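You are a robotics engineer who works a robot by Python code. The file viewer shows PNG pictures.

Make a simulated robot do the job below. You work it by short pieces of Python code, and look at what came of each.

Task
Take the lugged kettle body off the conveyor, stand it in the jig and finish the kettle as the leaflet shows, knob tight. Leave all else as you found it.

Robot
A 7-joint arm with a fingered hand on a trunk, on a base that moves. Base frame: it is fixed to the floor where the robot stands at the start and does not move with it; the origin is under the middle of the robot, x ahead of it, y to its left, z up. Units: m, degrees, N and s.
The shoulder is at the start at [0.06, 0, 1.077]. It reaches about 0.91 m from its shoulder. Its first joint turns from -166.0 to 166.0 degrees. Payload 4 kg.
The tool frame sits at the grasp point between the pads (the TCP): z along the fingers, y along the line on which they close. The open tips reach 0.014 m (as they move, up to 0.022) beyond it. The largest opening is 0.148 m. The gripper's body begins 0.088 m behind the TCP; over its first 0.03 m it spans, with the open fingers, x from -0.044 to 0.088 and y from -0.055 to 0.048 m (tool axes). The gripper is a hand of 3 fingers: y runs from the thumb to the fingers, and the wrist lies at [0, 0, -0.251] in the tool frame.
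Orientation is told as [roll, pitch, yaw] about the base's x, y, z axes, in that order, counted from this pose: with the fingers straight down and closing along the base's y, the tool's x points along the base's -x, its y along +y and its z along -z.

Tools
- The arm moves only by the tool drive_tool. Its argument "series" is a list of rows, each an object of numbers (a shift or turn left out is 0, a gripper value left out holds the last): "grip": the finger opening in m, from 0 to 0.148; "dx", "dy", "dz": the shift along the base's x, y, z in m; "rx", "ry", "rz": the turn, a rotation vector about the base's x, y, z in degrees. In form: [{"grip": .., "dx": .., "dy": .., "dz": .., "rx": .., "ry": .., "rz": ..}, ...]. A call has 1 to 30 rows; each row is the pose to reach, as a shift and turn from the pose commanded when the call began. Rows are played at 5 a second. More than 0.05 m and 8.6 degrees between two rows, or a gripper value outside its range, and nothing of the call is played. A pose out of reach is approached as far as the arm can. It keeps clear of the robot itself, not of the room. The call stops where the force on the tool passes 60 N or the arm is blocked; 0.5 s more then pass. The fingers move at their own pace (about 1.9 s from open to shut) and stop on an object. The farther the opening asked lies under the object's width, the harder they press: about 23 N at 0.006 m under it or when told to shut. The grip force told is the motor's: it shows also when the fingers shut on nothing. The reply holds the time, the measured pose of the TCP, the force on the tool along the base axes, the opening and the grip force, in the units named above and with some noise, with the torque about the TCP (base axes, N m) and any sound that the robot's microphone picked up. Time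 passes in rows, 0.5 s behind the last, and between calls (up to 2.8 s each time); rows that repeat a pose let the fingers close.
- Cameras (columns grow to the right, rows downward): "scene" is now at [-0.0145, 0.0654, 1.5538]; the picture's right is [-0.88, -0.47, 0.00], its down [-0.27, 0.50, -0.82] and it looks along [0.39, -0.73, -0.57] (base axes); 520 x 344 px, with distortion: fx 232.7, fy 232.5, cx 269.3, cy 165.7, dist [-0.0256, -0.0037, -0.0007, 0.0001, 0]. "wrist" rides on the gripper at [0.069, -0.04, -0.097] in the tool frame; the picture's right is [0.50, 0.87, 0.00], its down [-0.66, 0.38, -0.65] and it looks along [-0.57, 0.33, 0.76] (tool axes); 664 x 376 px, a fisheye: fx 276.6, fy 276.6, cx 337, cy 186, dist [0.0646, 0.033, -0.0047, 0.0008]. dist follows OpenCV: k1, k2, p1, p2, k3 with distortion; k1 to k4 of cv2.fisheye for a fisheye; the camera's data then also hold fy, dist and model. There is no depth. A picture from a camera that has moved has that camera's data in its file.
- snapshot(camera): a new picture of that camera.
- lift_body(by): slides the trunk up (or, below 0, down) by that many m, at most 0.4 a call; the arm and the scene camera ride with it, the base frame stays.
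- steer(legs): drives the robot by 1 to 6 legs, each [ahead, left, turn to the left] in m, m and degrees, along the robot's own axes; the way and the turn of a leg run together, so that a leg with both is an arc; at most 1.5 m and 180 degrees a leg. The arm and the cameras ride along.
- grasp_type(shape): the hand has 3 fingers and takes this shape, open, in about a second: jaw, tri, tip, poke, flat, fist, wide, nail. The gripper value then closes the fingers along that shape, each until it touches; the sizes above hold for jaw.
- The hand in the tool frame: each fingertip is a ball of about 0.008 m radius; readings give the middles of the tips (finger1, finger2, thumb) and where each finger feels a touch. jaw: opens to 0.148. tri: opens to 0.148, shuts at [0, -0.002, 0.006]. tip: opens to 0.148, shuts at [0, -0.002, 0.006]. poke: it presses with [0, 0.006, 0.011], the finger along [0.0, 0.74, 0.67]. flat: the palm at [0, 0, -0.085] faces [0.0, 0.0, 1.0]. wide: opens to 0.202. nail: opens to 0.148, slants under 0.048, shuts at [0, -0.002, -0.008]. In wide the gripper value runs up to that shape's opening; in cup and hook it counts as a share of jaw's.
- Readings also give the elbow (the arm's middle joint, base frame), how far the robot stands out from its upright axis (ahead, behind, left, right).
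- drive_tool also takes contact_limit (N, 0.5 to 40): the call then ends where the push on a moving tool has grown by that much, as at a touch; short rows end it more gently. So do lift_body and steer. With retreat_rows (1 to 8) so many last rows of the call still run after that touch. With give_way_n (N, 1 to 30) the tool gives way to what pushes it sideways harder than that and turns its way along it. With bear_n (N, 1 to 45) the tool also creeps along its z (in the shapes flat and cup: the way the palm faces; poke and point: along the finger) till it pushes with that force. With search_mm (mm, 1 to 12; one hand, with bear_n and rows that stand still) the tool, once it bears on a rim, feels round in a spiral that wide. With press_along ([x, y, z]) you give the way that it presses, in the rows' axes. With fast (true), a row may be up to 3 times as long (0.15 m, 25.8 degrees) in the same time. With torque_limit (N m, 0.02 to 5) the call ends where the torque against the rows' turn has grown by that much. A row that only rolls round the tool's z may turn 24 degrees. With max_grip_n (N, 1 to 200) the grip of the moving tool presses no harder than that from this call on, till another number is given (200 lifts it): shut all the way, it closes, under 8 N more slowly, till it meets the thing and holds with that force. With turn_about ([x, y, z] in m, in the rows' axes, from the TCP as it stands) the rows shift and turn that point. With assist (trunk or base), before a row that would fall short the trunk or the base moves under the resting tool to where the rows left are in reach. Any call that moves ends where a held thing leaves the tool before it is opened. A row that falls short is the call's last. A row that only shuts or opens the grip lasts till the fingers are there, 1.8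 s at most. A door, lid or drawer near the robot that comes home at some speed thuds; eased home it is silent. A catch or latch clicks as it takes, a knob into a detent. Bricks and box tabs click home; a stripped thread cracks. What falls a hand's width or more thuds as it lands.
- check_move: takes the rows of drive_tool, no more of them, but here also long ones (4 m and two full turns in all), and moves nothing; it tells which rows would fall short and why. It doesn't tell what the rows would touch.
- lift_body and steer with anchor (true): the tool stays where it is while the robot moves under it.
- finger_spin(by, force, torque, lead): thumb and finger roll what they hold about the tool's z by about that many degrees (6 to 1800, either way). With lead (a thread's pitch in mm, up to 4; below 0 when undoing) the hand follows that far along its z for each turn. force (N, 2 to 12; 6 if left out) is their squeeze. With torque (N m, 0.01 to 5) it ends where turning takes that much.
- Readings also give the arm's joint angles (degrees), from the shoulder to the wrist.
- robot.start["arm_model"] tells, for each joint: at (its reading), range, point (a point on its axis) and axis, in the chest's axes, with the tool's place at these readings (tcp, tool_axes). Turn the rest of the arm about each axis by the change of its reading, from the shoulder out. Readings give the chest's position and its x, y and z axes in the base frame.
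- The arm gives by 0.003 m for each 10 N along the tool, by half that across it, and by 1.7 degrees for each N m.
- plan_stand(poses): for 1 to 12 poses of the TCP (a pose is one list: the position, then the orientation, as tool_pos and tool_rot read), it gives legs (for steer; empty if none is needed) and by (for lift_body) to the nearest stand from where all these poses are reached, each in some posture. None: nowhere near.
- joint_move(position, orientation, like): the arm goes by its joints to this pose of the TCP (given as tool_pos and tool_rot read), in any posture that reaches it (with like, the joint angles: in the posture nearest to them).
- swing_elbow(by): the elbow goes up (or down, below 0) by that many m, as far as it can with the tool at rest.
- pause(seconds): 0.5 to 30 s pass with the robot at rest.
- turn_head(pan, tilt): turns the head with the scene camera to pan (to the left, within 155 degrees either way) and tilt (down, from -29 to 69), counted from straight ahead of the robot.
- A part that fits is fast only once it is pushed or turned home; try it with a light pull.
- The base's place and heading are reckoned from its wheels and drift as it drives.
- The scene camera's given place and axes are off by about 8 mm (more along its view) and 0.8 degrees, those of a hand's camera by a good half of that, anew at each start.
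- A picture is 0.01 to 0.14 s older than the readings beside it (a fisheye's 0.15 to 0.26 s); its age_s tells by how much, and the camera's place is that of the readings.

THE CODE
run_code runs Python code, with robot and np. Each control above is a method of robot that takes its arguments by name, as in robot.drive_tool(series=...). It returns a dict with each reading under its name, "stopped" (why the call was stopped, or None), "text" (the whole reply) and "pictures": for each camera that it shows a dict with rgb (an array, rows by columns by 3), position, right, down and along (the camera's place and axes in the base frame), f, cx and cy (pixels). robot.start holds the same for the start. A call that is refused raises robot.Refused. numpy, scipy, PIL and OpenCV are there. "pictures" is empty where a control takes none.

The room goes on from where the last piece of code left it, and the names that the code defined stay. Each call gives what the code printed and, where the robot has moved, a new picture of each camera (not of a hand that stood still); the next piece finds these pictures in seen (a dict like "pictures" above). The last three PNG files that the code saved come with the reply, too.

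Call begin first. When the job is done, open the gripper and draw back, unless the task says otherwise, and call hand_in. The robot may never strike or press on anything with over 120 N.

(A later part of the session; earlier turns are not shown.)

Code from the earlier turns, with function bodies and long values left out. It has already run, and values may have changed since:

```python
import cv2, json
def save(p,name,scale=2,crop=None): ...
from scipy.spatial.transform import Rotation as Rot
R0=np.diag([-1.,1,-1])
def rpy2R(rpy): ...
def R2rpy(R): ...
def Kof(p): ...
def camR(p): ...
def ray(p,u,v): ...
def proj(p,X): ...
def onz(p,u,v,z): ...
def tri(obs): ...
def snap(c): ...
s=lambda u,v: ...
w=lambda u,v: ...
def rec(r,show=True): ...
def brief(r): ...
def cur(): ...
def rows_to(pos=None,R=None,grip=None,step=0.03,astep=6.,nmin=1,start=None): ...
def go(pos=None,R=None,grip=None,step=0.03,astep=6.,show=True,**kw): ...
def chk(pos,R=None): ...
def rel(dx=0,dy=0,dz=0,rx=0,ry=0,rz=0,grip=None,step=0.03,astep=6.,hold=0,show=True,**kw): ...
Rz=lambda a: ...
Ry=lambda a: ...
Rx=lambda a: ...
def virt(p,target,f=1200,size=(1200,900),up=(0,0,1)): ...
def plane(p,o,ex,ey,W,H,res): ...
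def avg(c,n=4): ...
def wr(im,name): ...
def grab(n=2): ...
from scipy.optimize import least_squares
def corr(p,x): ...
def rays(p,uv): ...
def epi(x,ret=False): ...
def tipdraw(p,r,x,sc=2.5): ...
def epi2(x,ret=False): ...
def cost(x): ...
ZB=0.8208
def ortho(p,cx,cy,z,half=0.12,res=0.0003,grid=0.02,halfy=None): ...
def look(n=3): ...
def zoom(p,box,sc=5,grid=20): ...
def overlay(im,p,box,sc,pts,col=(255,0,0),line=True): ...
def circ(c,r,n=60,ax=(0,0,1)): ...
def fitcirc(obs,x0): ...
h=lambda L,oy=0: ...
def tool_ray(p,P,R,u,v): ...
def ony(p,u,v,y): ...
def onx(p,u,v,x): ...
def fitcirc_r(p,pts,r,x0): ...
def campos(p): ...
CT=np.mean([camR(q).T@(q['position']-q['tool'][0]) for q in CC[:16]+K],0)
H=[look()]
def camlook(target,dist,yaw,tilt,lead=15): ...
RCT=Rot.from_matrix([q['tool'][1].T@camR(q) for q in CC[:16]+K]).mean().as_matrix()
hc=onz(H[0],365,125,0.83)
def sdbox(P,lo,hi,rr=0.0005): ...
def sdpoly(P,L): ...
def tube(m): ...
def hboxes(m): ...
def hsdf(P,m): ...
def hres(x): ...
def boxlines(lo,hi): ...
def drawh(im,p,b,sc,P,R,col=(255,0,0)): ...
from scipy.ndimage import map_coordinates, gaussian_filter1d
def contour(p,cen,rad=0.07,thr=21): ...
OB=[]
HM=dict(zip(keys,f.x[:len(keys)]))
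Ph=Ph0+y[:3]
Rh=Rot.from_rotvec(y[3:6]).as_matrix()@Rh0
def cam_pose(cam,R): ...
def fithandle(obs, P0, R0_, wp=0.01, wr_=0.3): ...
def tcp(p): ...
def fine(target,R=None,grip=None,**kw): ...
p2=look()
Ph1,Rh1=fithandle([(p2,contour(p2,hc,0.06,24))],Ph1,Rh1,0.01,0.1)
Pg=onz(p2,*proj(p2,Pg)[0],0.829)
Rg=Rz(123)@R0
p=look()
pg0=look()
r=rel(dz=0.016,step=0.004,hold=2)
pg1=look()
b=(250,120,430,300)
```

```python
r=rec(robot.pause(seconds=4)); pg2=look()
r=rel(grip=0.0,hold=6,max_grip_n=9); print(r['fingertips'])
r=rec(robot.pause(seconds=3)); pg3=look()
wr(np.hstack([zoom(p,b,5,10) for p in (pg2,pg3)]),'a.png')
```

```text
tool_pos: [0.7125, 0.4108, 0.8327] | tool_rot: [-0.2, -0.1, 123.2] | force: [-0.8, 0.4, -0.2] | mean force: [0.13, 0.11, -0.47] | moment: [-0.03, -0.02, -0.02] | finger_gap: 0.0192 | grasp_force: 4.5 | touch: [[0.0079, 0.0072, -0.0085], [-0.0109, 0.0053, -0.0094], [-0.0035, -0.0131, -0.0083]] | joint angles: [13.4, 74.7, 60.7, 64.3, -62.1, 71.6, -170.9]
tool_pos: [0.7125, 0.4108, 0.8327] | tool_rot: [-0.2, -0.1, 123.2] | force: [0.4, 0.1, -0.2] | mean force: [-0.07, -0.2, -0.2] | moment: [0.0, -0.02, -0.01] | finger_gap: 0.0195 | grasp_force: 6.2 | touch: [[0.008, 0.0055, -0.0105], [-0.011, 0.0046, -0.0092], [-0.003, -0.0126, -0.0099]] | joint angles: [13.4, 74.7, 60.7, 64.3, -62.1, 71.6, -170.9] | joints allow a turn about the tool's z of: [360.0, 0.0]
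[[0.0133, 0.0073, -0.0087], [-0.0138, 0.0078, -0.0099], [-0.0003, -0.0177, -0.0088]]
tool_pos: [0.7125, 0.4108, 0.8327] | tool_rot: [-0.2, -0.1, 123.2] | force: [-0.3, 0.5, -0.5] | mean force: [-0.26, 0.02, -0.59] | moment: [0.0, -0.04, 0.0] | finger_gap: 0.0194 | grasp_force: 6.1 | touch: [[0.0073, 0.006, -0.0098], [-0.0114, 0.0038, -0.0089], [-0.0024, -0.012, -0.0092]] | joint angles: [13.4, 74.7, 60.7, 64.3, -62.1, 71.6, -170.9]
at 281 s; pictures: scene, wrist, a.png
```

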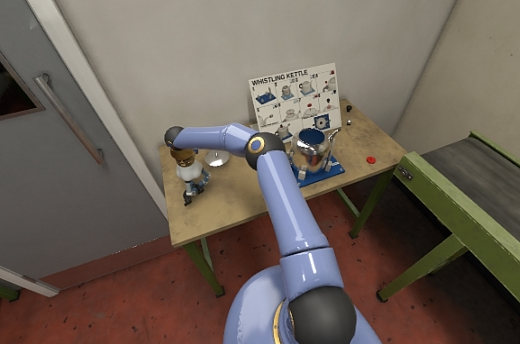

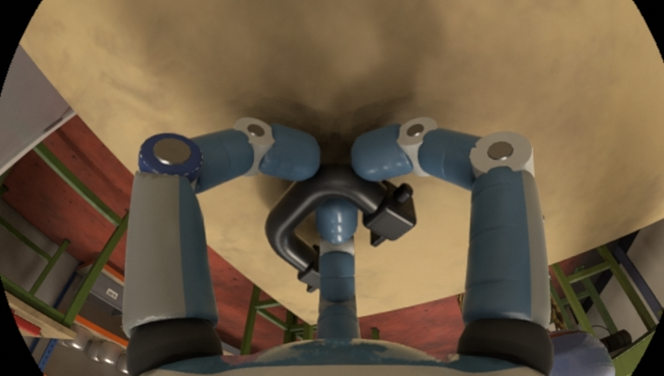

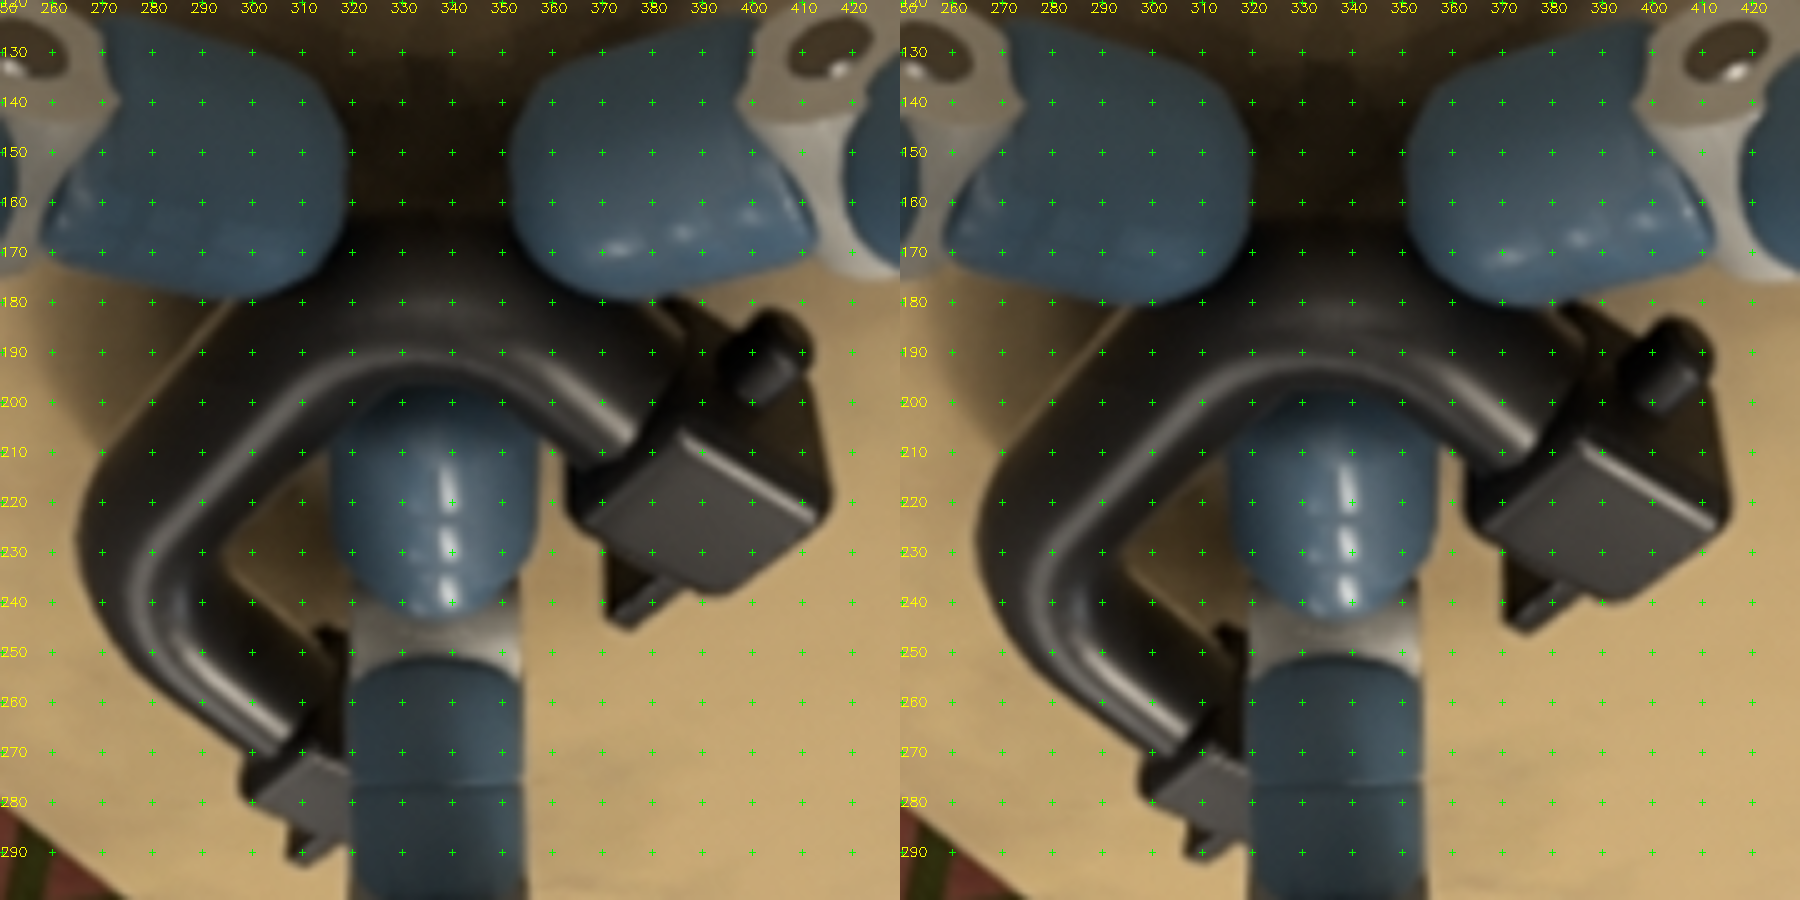

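```python
r=rel(grip=0.0,hold=6,max_grip_n=14); print(r['fingertips'])
r=rec(robot.pause(seconds=2)); pg4=look()
r=rel(dz=0.024,step=0.006,hold=2)
pg5=look()
wr(np.hstack([zoom(p,b,5,10) for p in (pg4,pg5)]),'a.png')
```

```text
tool_pos: [0.7125, 0.4108, 0.8327] | tool_rot: [-0.2, -0.1, 123.2] | force: [-0.4, 0.8, 0.0] | mean force: [0.04, 0.1, -0.37] | moment: [-0.01, -0.02, 0.03] | finger_gap: 0.0185 | grasp_force: 10.2 | touch: [[0.0081, 0.0058, -0.0107], [-0.0107, 0.0035, -0.0096], [-0.0029, -0.0129, -0.0089]] | joint angles: [13.4, 74.7, 60.7, 64.3, -62.1, 71.6, -170.9] | joints allow a turn about the tool's z of: [360.0, 0.0]
[[0.0133, 0.0073, -0.0087], [-0.014, 0.0072, -0.0091], [-0.0004, -0.0168, -0.0087]]
tool_pos: [0.7125, 0.4108, 0.8327] | tool_rot: [-0.2, -0.1, 123.2] | force: [-0.5, 0.6, 0.0] | mean force: [-0.09, -0.25, -0.56] | moment: [-0.02, 0.01, 0.01] | finger_gap: 0.0185 | grasp_force: 9.9 | touch: [[0.0079, 0.0059, -0.0099], [-0.0106, 0.0035, -0.0091], [-0.0033, -0.0133, -0.0087]] | joint angles: [13.4, 74.7, 60.7, 64.3, -62.1, 71.6, -170.9]
tool_pos: [0.7142, 0.4107, 0.8576] | tool_rot: [-0.2, -0.1, 123.2] | force: [0.2, 0.5, -0.7] | mean force: [-0.06, -0.03, -0.73] | moment: [-0.01, -0.01, 0.0] | finger_gap: 0.0185 | grasp_force: 9.5 | touch: [[0.0081, 0.0061, -0.0098], [-0.0107, 0.0043, -0.0092], [-0.0018, -0.0133, -0.0083]] | joint angles: [13.5, 72.5, 61.5, 64.0, -60.6, 73.6, -171.5] | joints allow a turn about the tool's z of: [360.0, 0.0]
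at 287 s; pictures: scene, wrist, a.png
```

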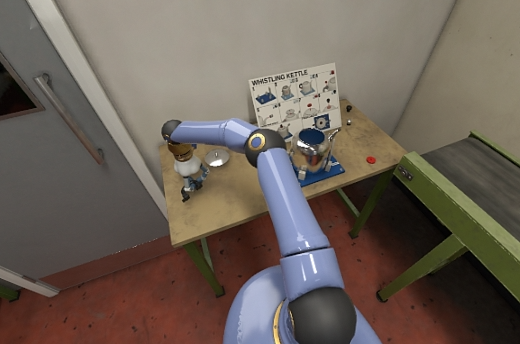

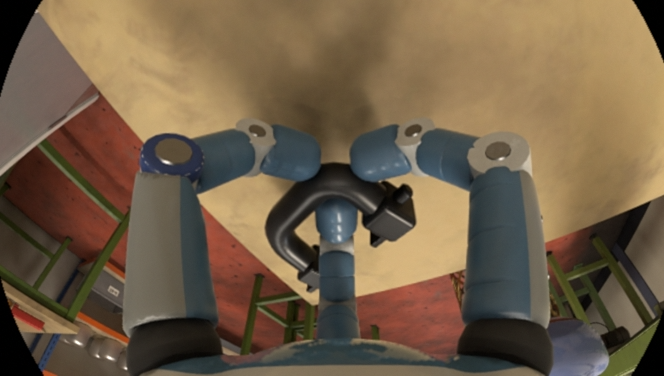

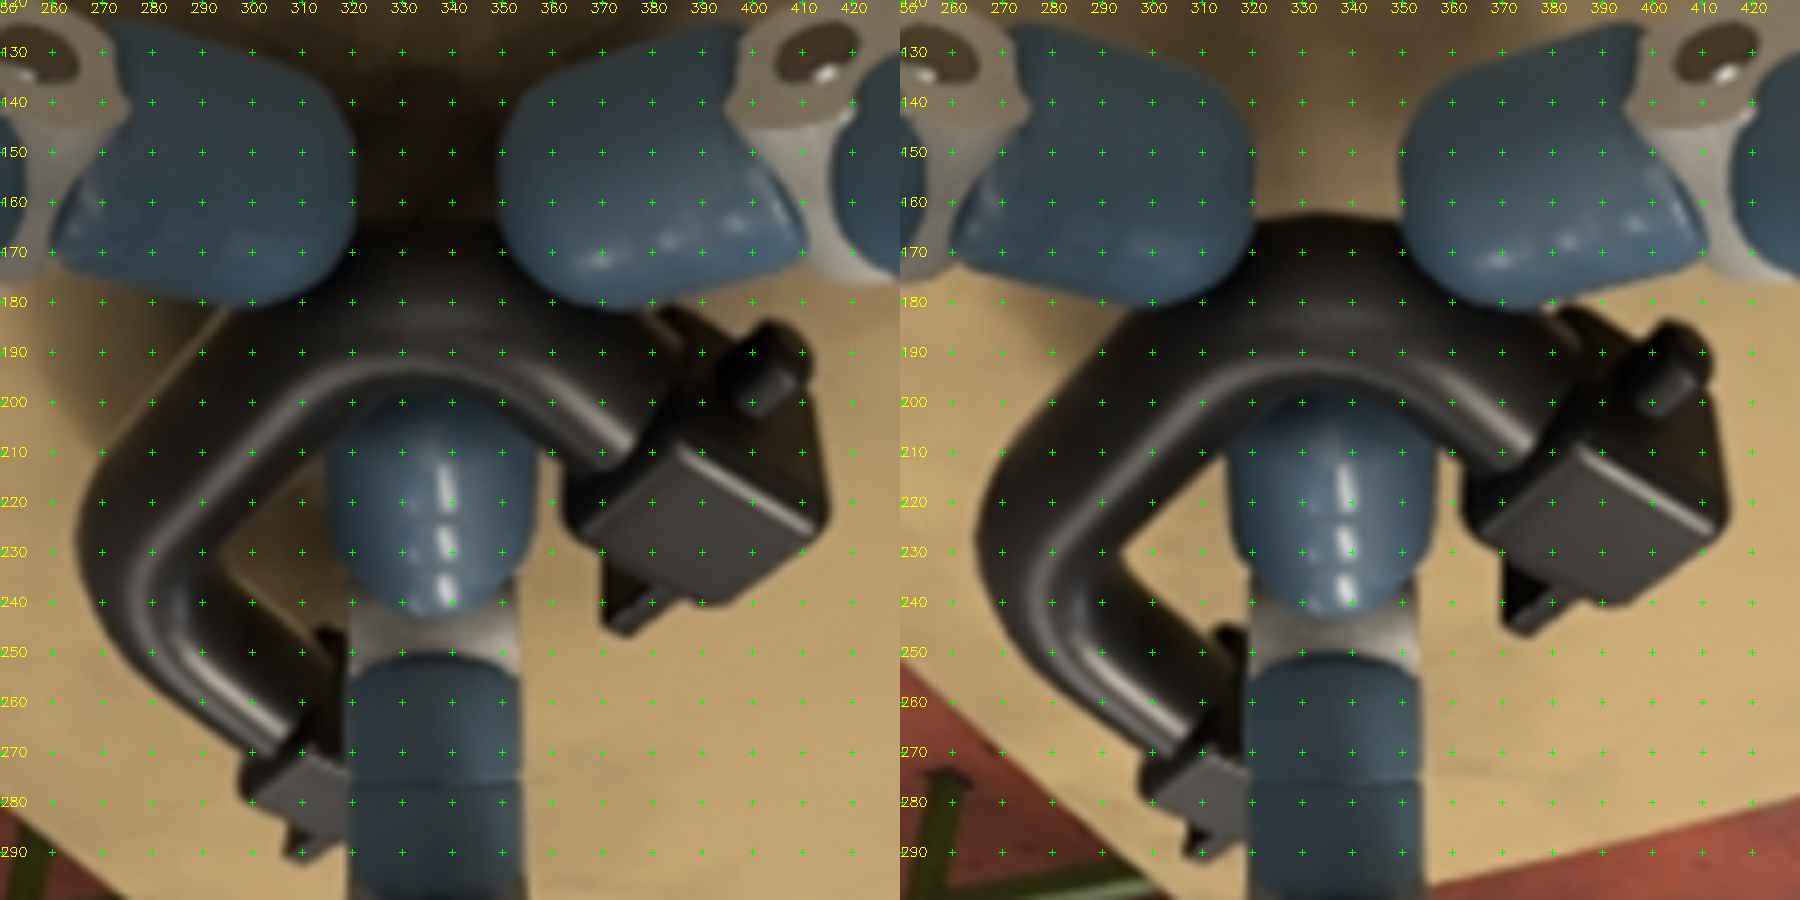

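```python
def tocam(p):
    q=dict(p); Rc=RCT; q['position']=Rc@CT; q['right'],q['down'],q['along']=Rc.T; return q   # camera in the tool frame
def refine_pts(p,pts,nrm,w=2.5):
    f=p['rgb'].astype(np.float32).mean(2); s=np.linspace(-w,w,26); X=pts[:,None]+nrm[:,None]*s[:,None]
    v=map_coordinates(f,[X[...,1],X[...,0]],order=3); gr=np.gradient(v,axis=1); k=gr.argmax(1)
    return X[np.arange(len(pts)),k],gr.max(1),(k>0)&(k<25)
def heldcontour(p,box=(255,150,425,300)):
    f=p['rgb'].astype(np.float32); up=lambda a:cv2.GaussianBlur(cv2.resize(a,None,fx=4,fy=4,interpolation=cv2.INTER_CUBIC),(0,0),1.5)
    g=up(f.mean(2)); rb=up(f[...,0]-f[...,2])
    bw=((g<88)&(rb>-3)&(rb<32)).astype(np.uint8); mk=np.zeros_like(bw); mk[box[1]*4:box[3]*4,box[0]*4:box[2]*4]=1; bw&=mk
    out=[]
    for c in cv2.findContours(bw,cv2.RETR_LIST,cv2.CHAIN_APPROX_NONE)[0]:
        if len(c)<150: continue
        c=gaussian_filter1d((c[:,0]+.5)/4-.5,3,axis=0,mode='wrap'); t=np.roll(c,-2,0)-np.roll(c,2,0); n=np.c_[-t[:,1],t[:,0]]; n/=np.linalg.norm(n,axis=1)[:,None]+1e-9
        c=c[::7];n=n[::7]
        a=map_coordinates(f[...,0]-f[...,2],(c+2.5*n).T[::-1],order=1); b_=map_coordinates(f[...,0]-f[...,2],(c-2.5*n).T[::-1],order=1)
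        n=np.where((a>b_)[:,None],n,-n); ok=np.maximum(a,b_)>40
        X,gm,o2=refine_pts(p,c,n); out.append(X[ok&o2&(gm>2)])
    return np.vstack(out)
pt=tocam(pg5)
Rt_=Rz(123.2)@R0; Rht=Rt_.T@Rh1; Pht=np.array([0,0,-0.009])-Rht@[0.040,0.008,0]
c=heldcontour(pg5); Pht,Rht=fithandle([(pt,c)],Pht,Rht,0.005,0.1)
print('TCP in handle',(-Pht@Rht).round(4),'tool z in handle',Rht[2].round(3))
im=zoom(pt,b,7,10)
for q in c: cv2.circle(im,tuple(((q-b[:2]+.5)*7).astype(int)),2,(0,255,0),-1)
wr(drawh(im,pt,b,7,Pht,Rht),'a.png')
for u,v in((171,153),(256,131)):
    o,d=ray(pt,u,v); print((o+d*(0.0115-o[0])/d[0]).round(4))
```

```text
fit 2.03 [-0.001  -0.0021 -0.0022] [-2.1  1.8  0.2]
TCP in handle [0.0391 0.0085 0.0119] tool z in handle [ 0.09  -0.054  0.994]
[ 0.0115 -0.0555 -0.0476]
[ 0.0115 -0.0375 -0.022 ]
at 287 s; pictures: a.png
```

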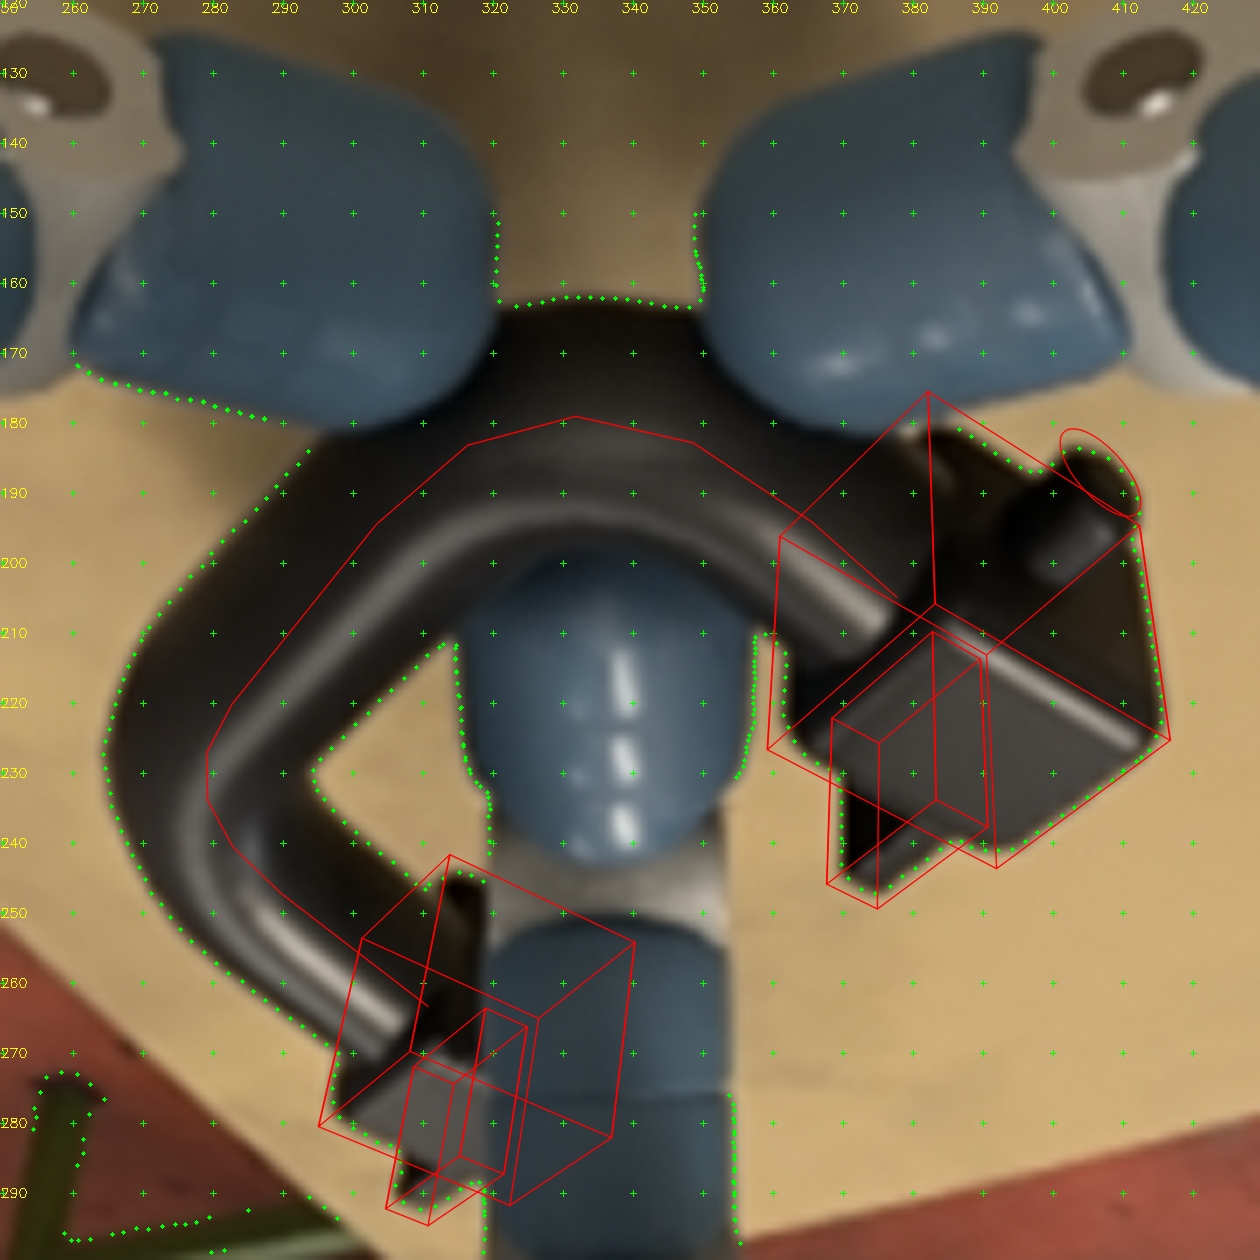

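```python
def inl(p,c,P,R,m,tol=0.0012):
    d=rays(p,c)@camR(p).T; n=R[:,2]; t0=((P-p['position'])@n)/(d@n)
    X=p['position']+d[:,None]*(t0[:,None]+np.linspace(-.025,.025,51))[...,None]
    return c[abs(hsdf((X-P)@R,m).min(1))<tol]
def hsdf(P,m):
    d=sdpoly(P,tube(m))-m['rt']
    for i,(lo,hi) in enumerate(hboxes(m)): d=np.minimum(d,sdbox(P,lo,hi,m.get('rr',0.001) if i<2 else 0.0006))
    a=np.hypot(P[...,0]-m['po'],P[...,2])-m['pr']; b=abs(P[...,1]-m['bh']-m['pl']/2)-m['pl']/2
    return np.minimum(d,np.hypot(np.maximum(a,0),np.maximum(b,0))+np.minimum(np.maximum(a,b),0))
views=[(H[k],OB[k][1],Ph,Rh) for k in range(4)]+[(H[4],contour(H[4],hc,0.065,24),Ph,Rh),(p2,contour(p2,hc,0.06,24),Ph1,Rh1)]
cin=inl(pt,c,Pht,Rht,HM); cin=cin[~((abs(cin[:,0]-317)<4)&(cin[:,1]>205))&~((abs(cin[:,0]-356)<3))]
views.append((pt,cin,Pht,Rht))
m1=dict(HM); m1['rr']=0.0015; keys=list(m1); nk=len(keys)
Z=[]
for p,cc,P,R in views:
    d=rays(p,cc)@camR(p).T; n=R[:,2]; Z.append((p,d,((P-p['position'])@n)/(d@n),P,R))
cen=np.array([0.03,-0.02,0])
def vpose(x,k):
    y=x[nk+6*k:nk+6*k+6]; P0,R0_=Z[k][3:]; R=Rot.from_rotvec(y[3:]).as_matrix()@R0_; return P0+R0_@cen+y[:3]-R@cen,R
def jres(x):
    m=dict(zip(keys,x[:nk])); out=[]
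    for k,(p,d,t0,_,_) in enumerate(Z):
        P,R=vpose(x,k); X=p['position']+d[:,None]*(t0[:,None]+np.linspace(-.018,.018,37))[...,None]
        out.append(hsdf((X-P)@R,m).min(1)/(0.00025 if k<6 else 0.00012))
        if k<6:
            zs=(P+np.array([[m['bo']-0.001,0.008,m['bt']],[m['bo']-0.001,-m['D']+0.008,m['bt']],[m['ob'],-0.02,m['rt']]])@R.T)[:,2]
            out.append(np.r_[(zs.mean()-ZB)/0.0002,(zs-zs.mean())/0.00005])
    return np.r_[np.concatenate(out),(x[:nk]-list(m1.values()))/0.003]
from scipy.sparse import lil_matrix
x0=np.r_[list(m1.values()),np.zeros(6*len(Z))]
f=least_squares(jres,x0,loss='soft_l1',x_scale=[0.001]*nk+([.001]*3+[.02]*3)*len(Z),max_nfev=25)
HM=dict(zip(keys,f.x[:nk])); print({k:round(float(v),4) for k,v in HM.items()},np.median(abs(f.fun)))
Pht,Rht=vpose(f.x,6); print('TCP in handle',(-Pht@Rht).round(4),'tool z in handle',Rht[2].round(3))
im=zoom(pt,b,7,10)
for q in cin: cv2.circle(im,tuple(((q-b[:2]+.5)*7).astype(int)),2,(0,255,0),-1)
wr(drawh(im,pt,b,7,Pht,Rht),'a.png')
f2=np.array([-0.866,0.5,0])
for r_,z_ in((0.016,-0.009),(0.0375,-0.022),(0.0555,-0.0476)): print(((f2*r_+[0,0,z_]-Pht)@Rht).round(4))
```

```text
{'bo': 0.0186, 'bh': 0.0162, 'bt': 0.0091, 'D': 0.0622, 't0': 0.0016, 't1': 0.0056, 'L1': 0.0105, 'L2': 0.0126, 'tw': 0.0069, 'po': 0.0116, 'pr': 0.0032, 'pl': 0.0075, 'rt': 0.0074, 'ob': 0.0451, 'a1': 0.0076, 'u1': 0.0166, 'u2': -0.0428, 'a2': -0.054, 'k1': 0.0253, 'k2': 0.0133, 'rr': -0.0045} 0.7478891684780455
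TCP in handle [0.0397 0.0086 0.012 ] tool z in handle [ 0.08  -0.053  0.995]
[ 0.0301 -0.0042  0.003 ]
[ 0.017  -0.0213 -0.0099]
[ 0.0048 -0.0349 -0.0353]
at 287 s; pictures: a.png
```

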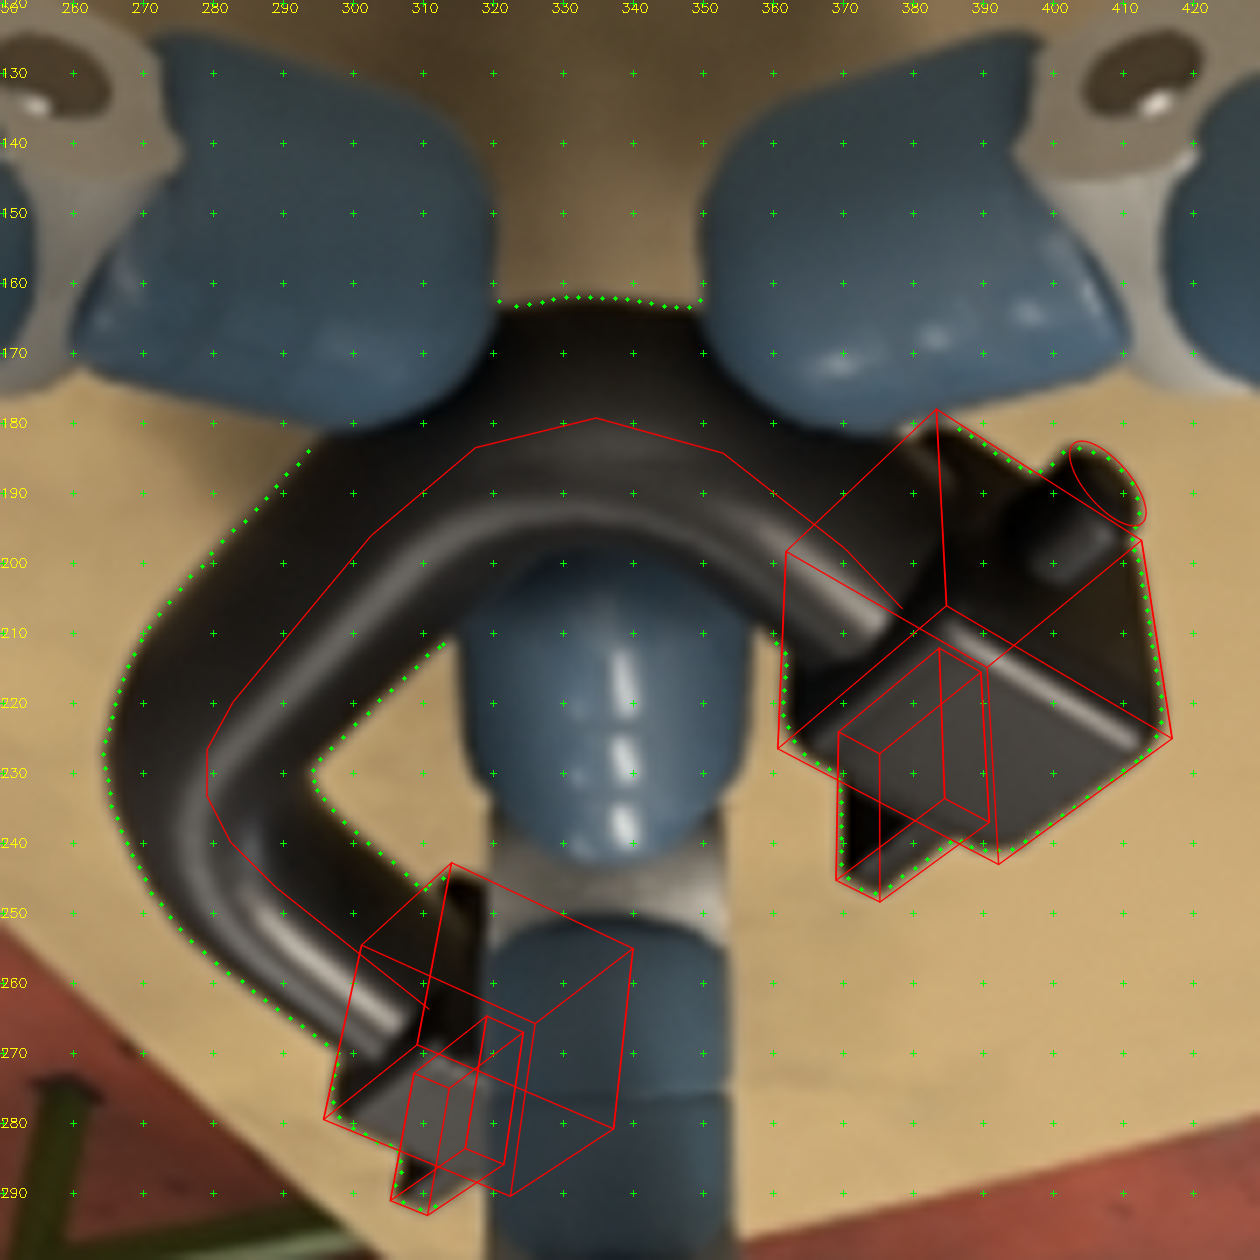

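```python
HM['rr']=0.0008
r=rel(dz=-0.028,step=0.005)
r=rel(dz=-0.016,step=0.001,contact_limit=2.5)
r=rel(grip=0.034,hold=5)
rel(dz=0.003,hold=1,show=False)
p=look(); pt2=tocam(p); cc=contour(p,campos(p)+np.array([-0.02,0.01,0]),0.06,24)
P_,R_=campos(p),camR(p)@RCT.T
Ph2=P_+R_@Pht; Rh2=R_@Rht; Ph2[2]=0.830
print(Ph2,Rh2.round(3),P_)
wr(drawh(zoom(p,b,6,10),p,b,6,Ph2,Rh2),'a.png')
```

```text
tool_pos: [0.7136, 0.4111, 0.829] | tool_rot: [-0.2, -0.1, 123.2] | force: [0.5, 0.5, -0.6] | moment: [0.01, 0.0, -0.01] | finger_gap: 0.0184 | grasp_force: 9.9 | touch: [[0.0078, 0.0062, -0.0097], [-0.0105, 0.0049, -0.0088], [-0.0031, -0.0119, -0.0087]] | joint angles: [12.9, 74.9, 59.8, 63.8, -61.6, 71.0, -171.2] | joints allow a turn about the tool's z of: [360.0, 0.0]
tool_pos: [0.7133, 0.4107, 0.8185] | tool_rot: [-0.2, -0.1, 123.2] | force: [0.5, -0.5, 1.2] | moment: [-0.03, 0.01, 0.0] | finger_gap: 0.018 | grasp_force: 11.2 | touch: [[0.008, 0.0062, -0.0074], [-0.0115, 0.0057, -0.0108], [-0.0029, -0.0116, -0.0085]] | joint angles: [12.8, 75.7, 59.1, 63.6, -61.9, 70.2, -171.3] | joints allow a turn about the tool's z of: [360.0, 0.0] | stopped in row 13: the force on the tool changed by as much as was asked; the commanded pose now lies on the row's line, as far along as the tool got
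tool_pos: [0.7137, 0.41, 0.8199] | tool_rot: [-0.3, -0.1, 123.2] | force: [1.0, 0.2, 4.6] | mean force: [0.15, -0.09, 1.54] | moment: [0.03, -0.06, 0.0] | finger_gap: 0.0335 | grasp_force: 0.1 | touch: [[0.0145, 0.0139, 0.0005], [-0.0161, 0.0124, 0.0003], [0.0003, -0.0253, 0.0001]] | joint angles: [12.8, 75.6, 59.2, 63.6, -61.9, 70.2, -171.3] | joints allow a turn about the tool's z of: [360.0, 0.0]
[0.67736027 0.39924614 0.83      ] [[ 0.873  0.486 -0.044]
 [ 0.482 -0.872 -0.079]
 [-0.077  0.048 -0.996]] [0.71569806 0.40996516 0.82250614]
at 295 s; pictures: scene, wrist, a.png
```

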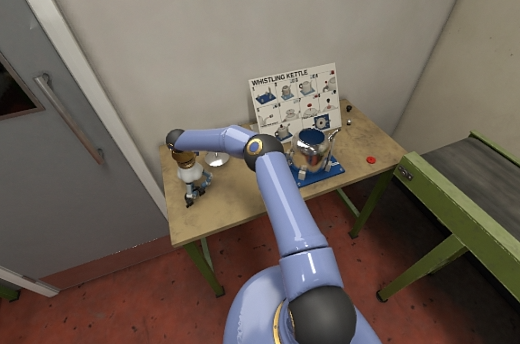

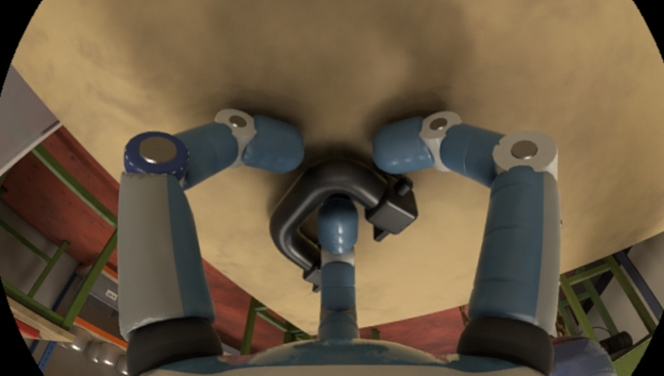

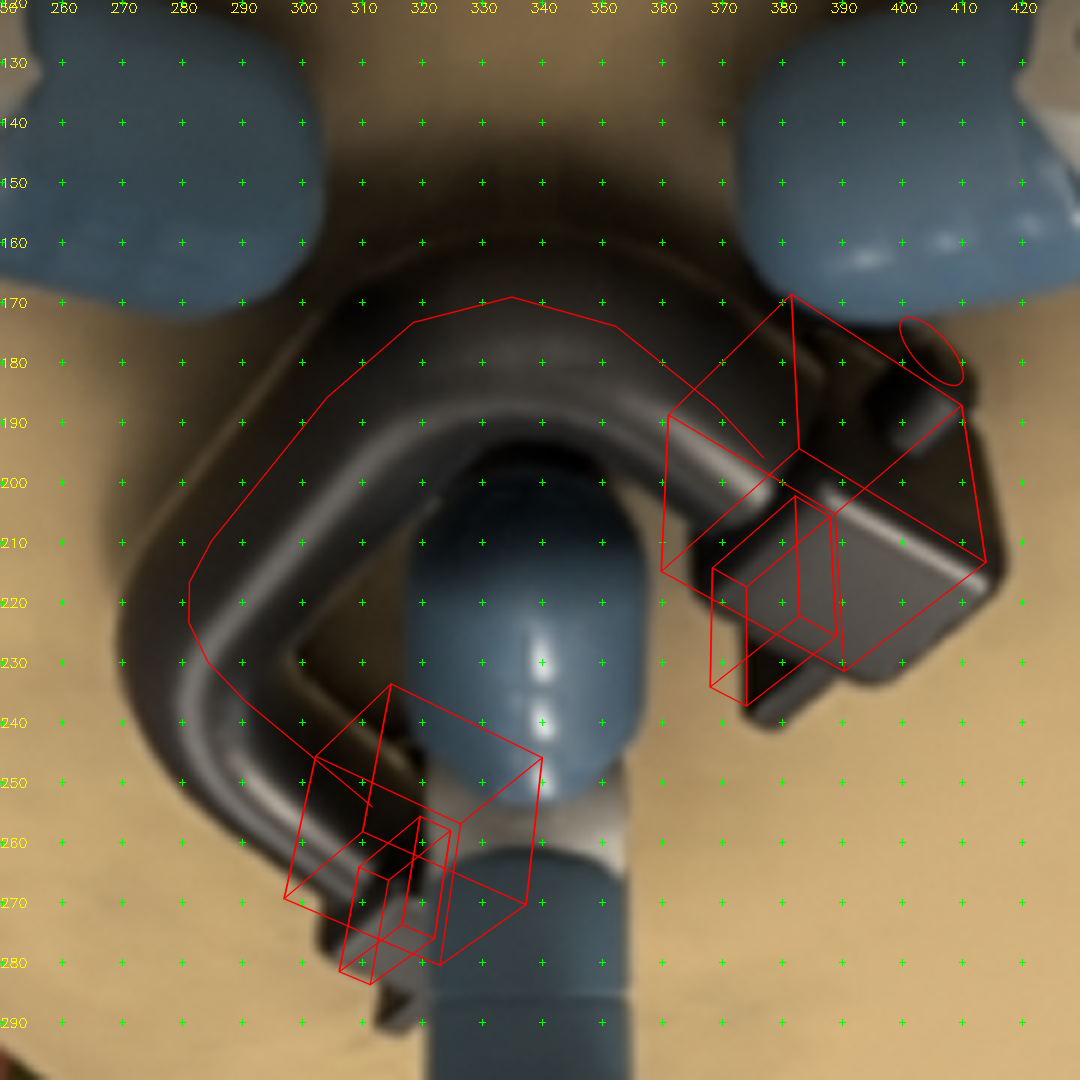

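```python
rel(dx=-0.002,dy=-0.0025,rz=-16,astep=4,hold=1)
r=rel(dz=-0.008,step=0.001,contact_limit=2.5)
r=rel(hold=3,bear_n=3,max_grip_n=6,show=False)
r=rel(grip=0.0,hold=8,max_grip_n=6,bear_n=3); print(r['fingertips'])
pg0=look()
r=rel(dz=0.012,step=0.004,hold=1)
r=rel(grip=0.0,hold=5,max_grip_n=10,show=False)
r=rel(grip=0.0,hold=5,max_grip_n=14)
r=rel(dz=0.024,step=0.006,hold=2); print(r['fingertips'])
pg5=look()
wr(np.hstack([zoom(p,b,5,10) for p in (pg0,pg5)]),'a.png')
```

```text
tool_pos: [0.7122, 0.4072, 0.8226] | tool_rot: [-0.3, -0.1, 107.3] | force: [0.2, -0.7, 0.6] | moment: [0.0, -0.02, 0.0] | finger_gap: 0.0346 | grasp_force: 0.1 | joint angles: [12.7, 73.9, 56.9, 64.8, -59.4, 68.9, -155.7] | joints allow a turn about the tool's z of: [360.0, -20.0]
tool_pos: [0.7118, 0.4074, 0.8198] | tool_rot: [-0.2, -0.1, 107.3] | force: [0.3, 0.1, 0.8] | moment: [-0.03, 0.0, 0.01] | finger_gap: 0.0343 | grasp_force: 0.0 | touch: [[0.018, 0.0098, -0.0005], [-0.0154, 0.0132, 0.0002], -] | joint angles: [12.7, 74.0, 56.7, 65.0, -59.5, 68.5, -155.6] | joints allow a turn about the tool's z of: [360.0, -20.0] | stopped in row 5: the force on the tool changed by as much as was asked; the commanded pose now lies on the row's line, as far along as the tool got
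tool_pos: [0.7108, 0.4074, 0.8179] | tool_rot: [-0.2, -0.2, 107.3] | force: [-0.1, -0.1, 2.2] | mean force: [-0.44, -0.12, 2.55] | moment: [0.0, 0.02, -0.05] | finger_gap: 0.0191 | grasp_force: 6.3 | touch: [[0.008, 0.008, -0.0091], [-0.0107, 0.0064, -0.0072], [-0.0033, -0.0121, -0.0086]] | joint angles: [12.7, 74.1, 56.6, 64.9, -59.5, 68.4, -155.6] | joints allow a turn about the tool's z of: [360.0, -20.0]
[[0.0132, 0.0078, -0.0094], [-0.0144, 0.0084, -0.0088], [0.0003, -0.0168, -0.0088]]
tool_pos: [0.712, 0.4076, 0.8306] | tool_rot: [-0.3, -0.1, 107.3] | force: [0.8, -0.3, -0.4] | moment: [0.02, -0.04, 0.01] | finger_gap: 0.0186 | grasp_force: 4.4 | touch: [[0.007, 0.0091, -0.0095], [-0.0092, 0.0072, -0.0094], [-0.004, -0.012, -0.0084]] | joint angles: [12.8, 73.0, 57.0, 65.2, -58.9, 69.2, -155.7] | joints allow a turn about the tool's z of: [360.0, -20.0]
tool_pos: [0.7121, 0.4076, 0.8302] | tool_rot: [-0.3, -0.1, 107.3] | force: [0.8, -0.1, -0.8] | mean force: [-0.24, -0.13, -0.41] | moment: [-0.03, -0.05, 0.0] | finger_gap: 0.0181 | grasp_force: 9.6 | touch: [[0.0069, 0.0076, -0.0102], [-0.0098, 0.007, -0.0102], [-0.0033, -0.0112, -0.0097]] | joint angles: [12.8, 73.0, 56.9, 65.1, -58.9, 69.2, -155.7] | joints allow a turn about the tool's z of: [360.0, -20.0]
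tool_pos: [0.7113, 0.4069, 0.8538] | tool_rot: [-0.3, -0.1, 107.3] | force: [0.4, 0.0, -1.0] | mean force: [-0.33, -0.08, 0.14] | moment: [0.01, -0.02, 0.01] | finger_gap: 0.0181 | grasp_force: 9.5 | touch: [[0.0065, 0.0072, -0.0092], [-0.0102, 0.0072, -0.01], [-0.0028, -0.0114, -0.0099]] | joint angles: [13.2, 70.7, 57.8, 65.5, -57.5, 71.0, -156.1] | joints allow a turn about the tool's z of: [360.0, -20.0]
[[0.0127, 0.0071, -0.0086], [-0.0139, 0.0083, -0.0088], [-0.0002, -0.0164, -0.0086]]
at 307 s; pictures: scene, wrist, a.png
```

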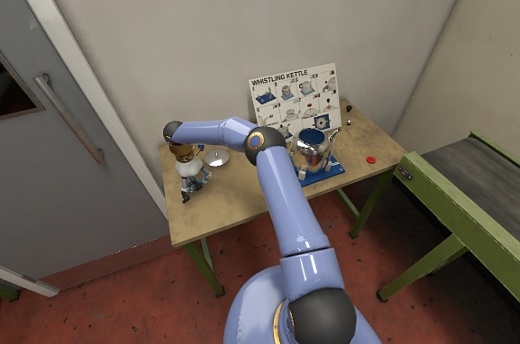

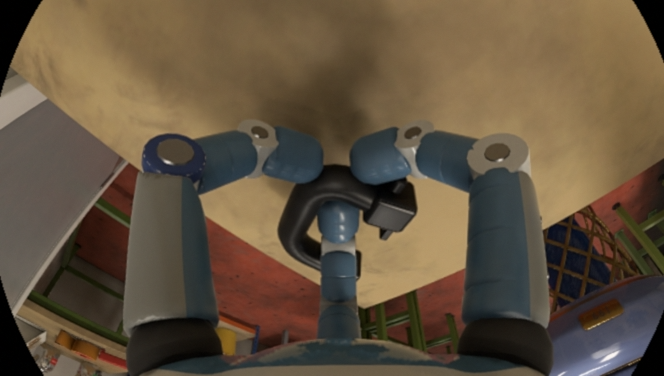

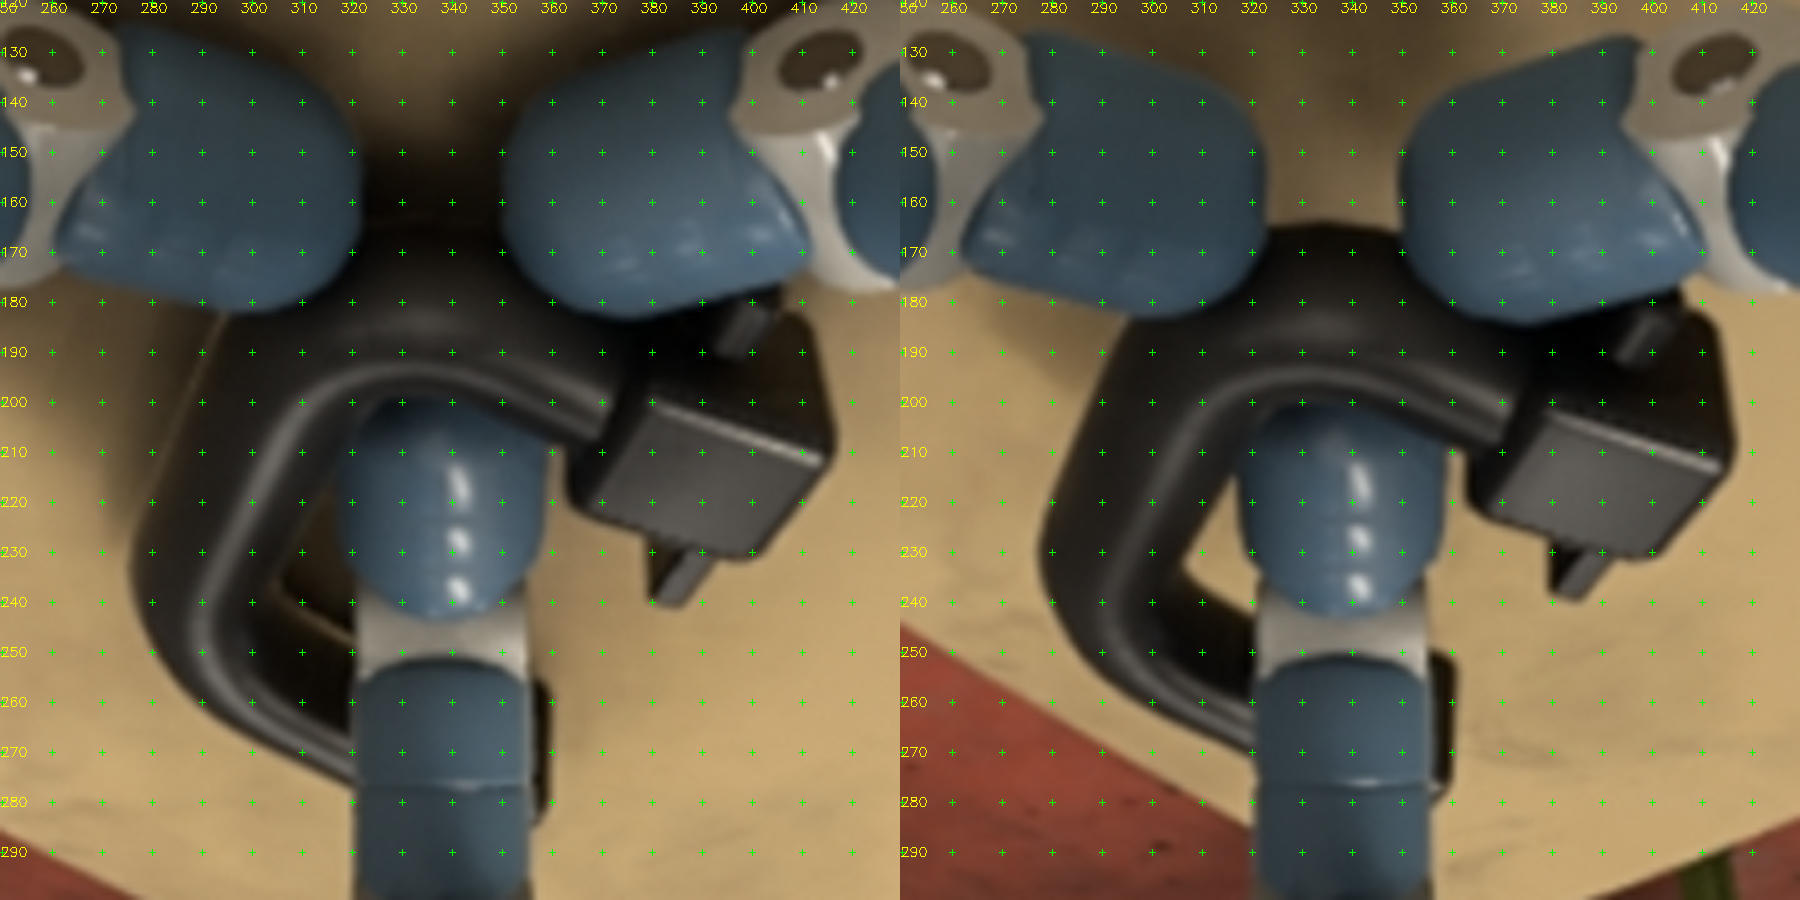

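```python
pt=tocam(pg5)
Rr=Rz(13); Pht0,Rht0=Pht.copy(),Rht.copy()
c=heldcontour(pg5); c=c[(c[:,1]>183)|((c[:,0]>323)&(c[:,0]<348))]
c=c[~((abs(c[:,0]-318.5)<3.5)&(c[:,1]>215))&~((abs(c[:,0]-356)<3.5)&((c[:,1]<249)|(c[:,1]>281)))]
c=c[(c[:,0]>272)&(c[:,1]<283)&~((c[:,0]>365)&(c[:,1]>250))&~((c[:,0]<300)&(c[:,1]>265))]
best=None
for a in(-13,13):
    Rq=Rz(a)@Rht0; Pq=Pht0+Rht0@[0.03,-0.004,0]-Rq@[0.03,-0.004,0]
    P_,R_=fithandle([(pt,c)],Pq,Rq,0.005,0.1); n=len(inl(pt,c,P_,R_,HM,0.0004))
    if best is None or n>best[0]: best=(n,P_,R_)
_,Pht,Rht=best; print(best[0],len(c),'TCP in handle',(-Pht@Rht).round(4),'tool z in handle',Rht[2].round(3))
for r_,z_ in((0.016,-0.009),(0.0375,-0.022),(0.0555,-0.0476)): print(((f2*r_+[0,0,z_]-Pht)@Rht).round(4))
im=zoom(pt,b,7,10)
for q in c: cv2.circle(im,tuple(((q-b[:2]+.5)*7).astype(int)),2,(0,255,0),-1)
wr(drawh(im,pt,b,7,Pht,Rht),'a.png')
go([0.67,0.33,0.90],Rz(60)@R0,step=0.015,astep=5,show=False)
go([0.66,0.27,0.92],Rz(-60)@R0,step=0.015,astep=6,show=False)
go([0.66,0.25,0.93],Rz(-185)@R0,step=0.015,astep=6)
RH=Rz(-2)@np.array([[0,0,1.],[1,0,0],[0,1,0]])
Rf=RH@Rht.T; print(Rf.round(2))
chk([0.655,0.20,0.96],Rf)
```

```text
fit 0.39 [-0.0005  0.001   0.0009] [ 0.5  1.3 -1.6]
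fit 5.93 [ 0.0026  0.0019 -0.0075] [ 12.9 -13.1   6.9]
152 164 TCP in handle [0.0365 0.0108 0.0122] tool z in handle [ 0.075 -0.076  0.994]
[ 0.0304 -0.0036  0.0025]
[ 0.0222 -0.0228 -0.0114]
[ 0.0143 -0.0378 -0.0377]
tool_pos: [0.6604, 0.2509, 0.9318] | tool_rot: [-0.1, -0.2, 175.1] | force: [0.8, 1.2, -0.4] | moment: [0.01, 0.0, 0.04] | finger_gap: 0.0166 | grasp_force: 14.2 | touch: [[0.0073, 0.0077, -0.0096], [-0.0088, 0.0074, -0.01], [-0.0026, -0.0105, -0.0106]] | joint angles: [3.8, 39.3, 2.5, 85.2, -1.7, 55.6, 94.0] | joints allow a turn about the tool's z of: [110.0, -300.0]
[[ 0.08  0.03  1.  ]
 [-0.18 -0.98  0.04]
 [ 0.98 -0.18 -0.08]]
every row is in reach
fingertips at the last pose, as now bent (base frame): [[0.647, 0.188, 0.97], [0.645, 0.192, 0.944], [0.646, 0.213, 0.962]]
at 319 s; pictures: scene, wrist, a.png
```

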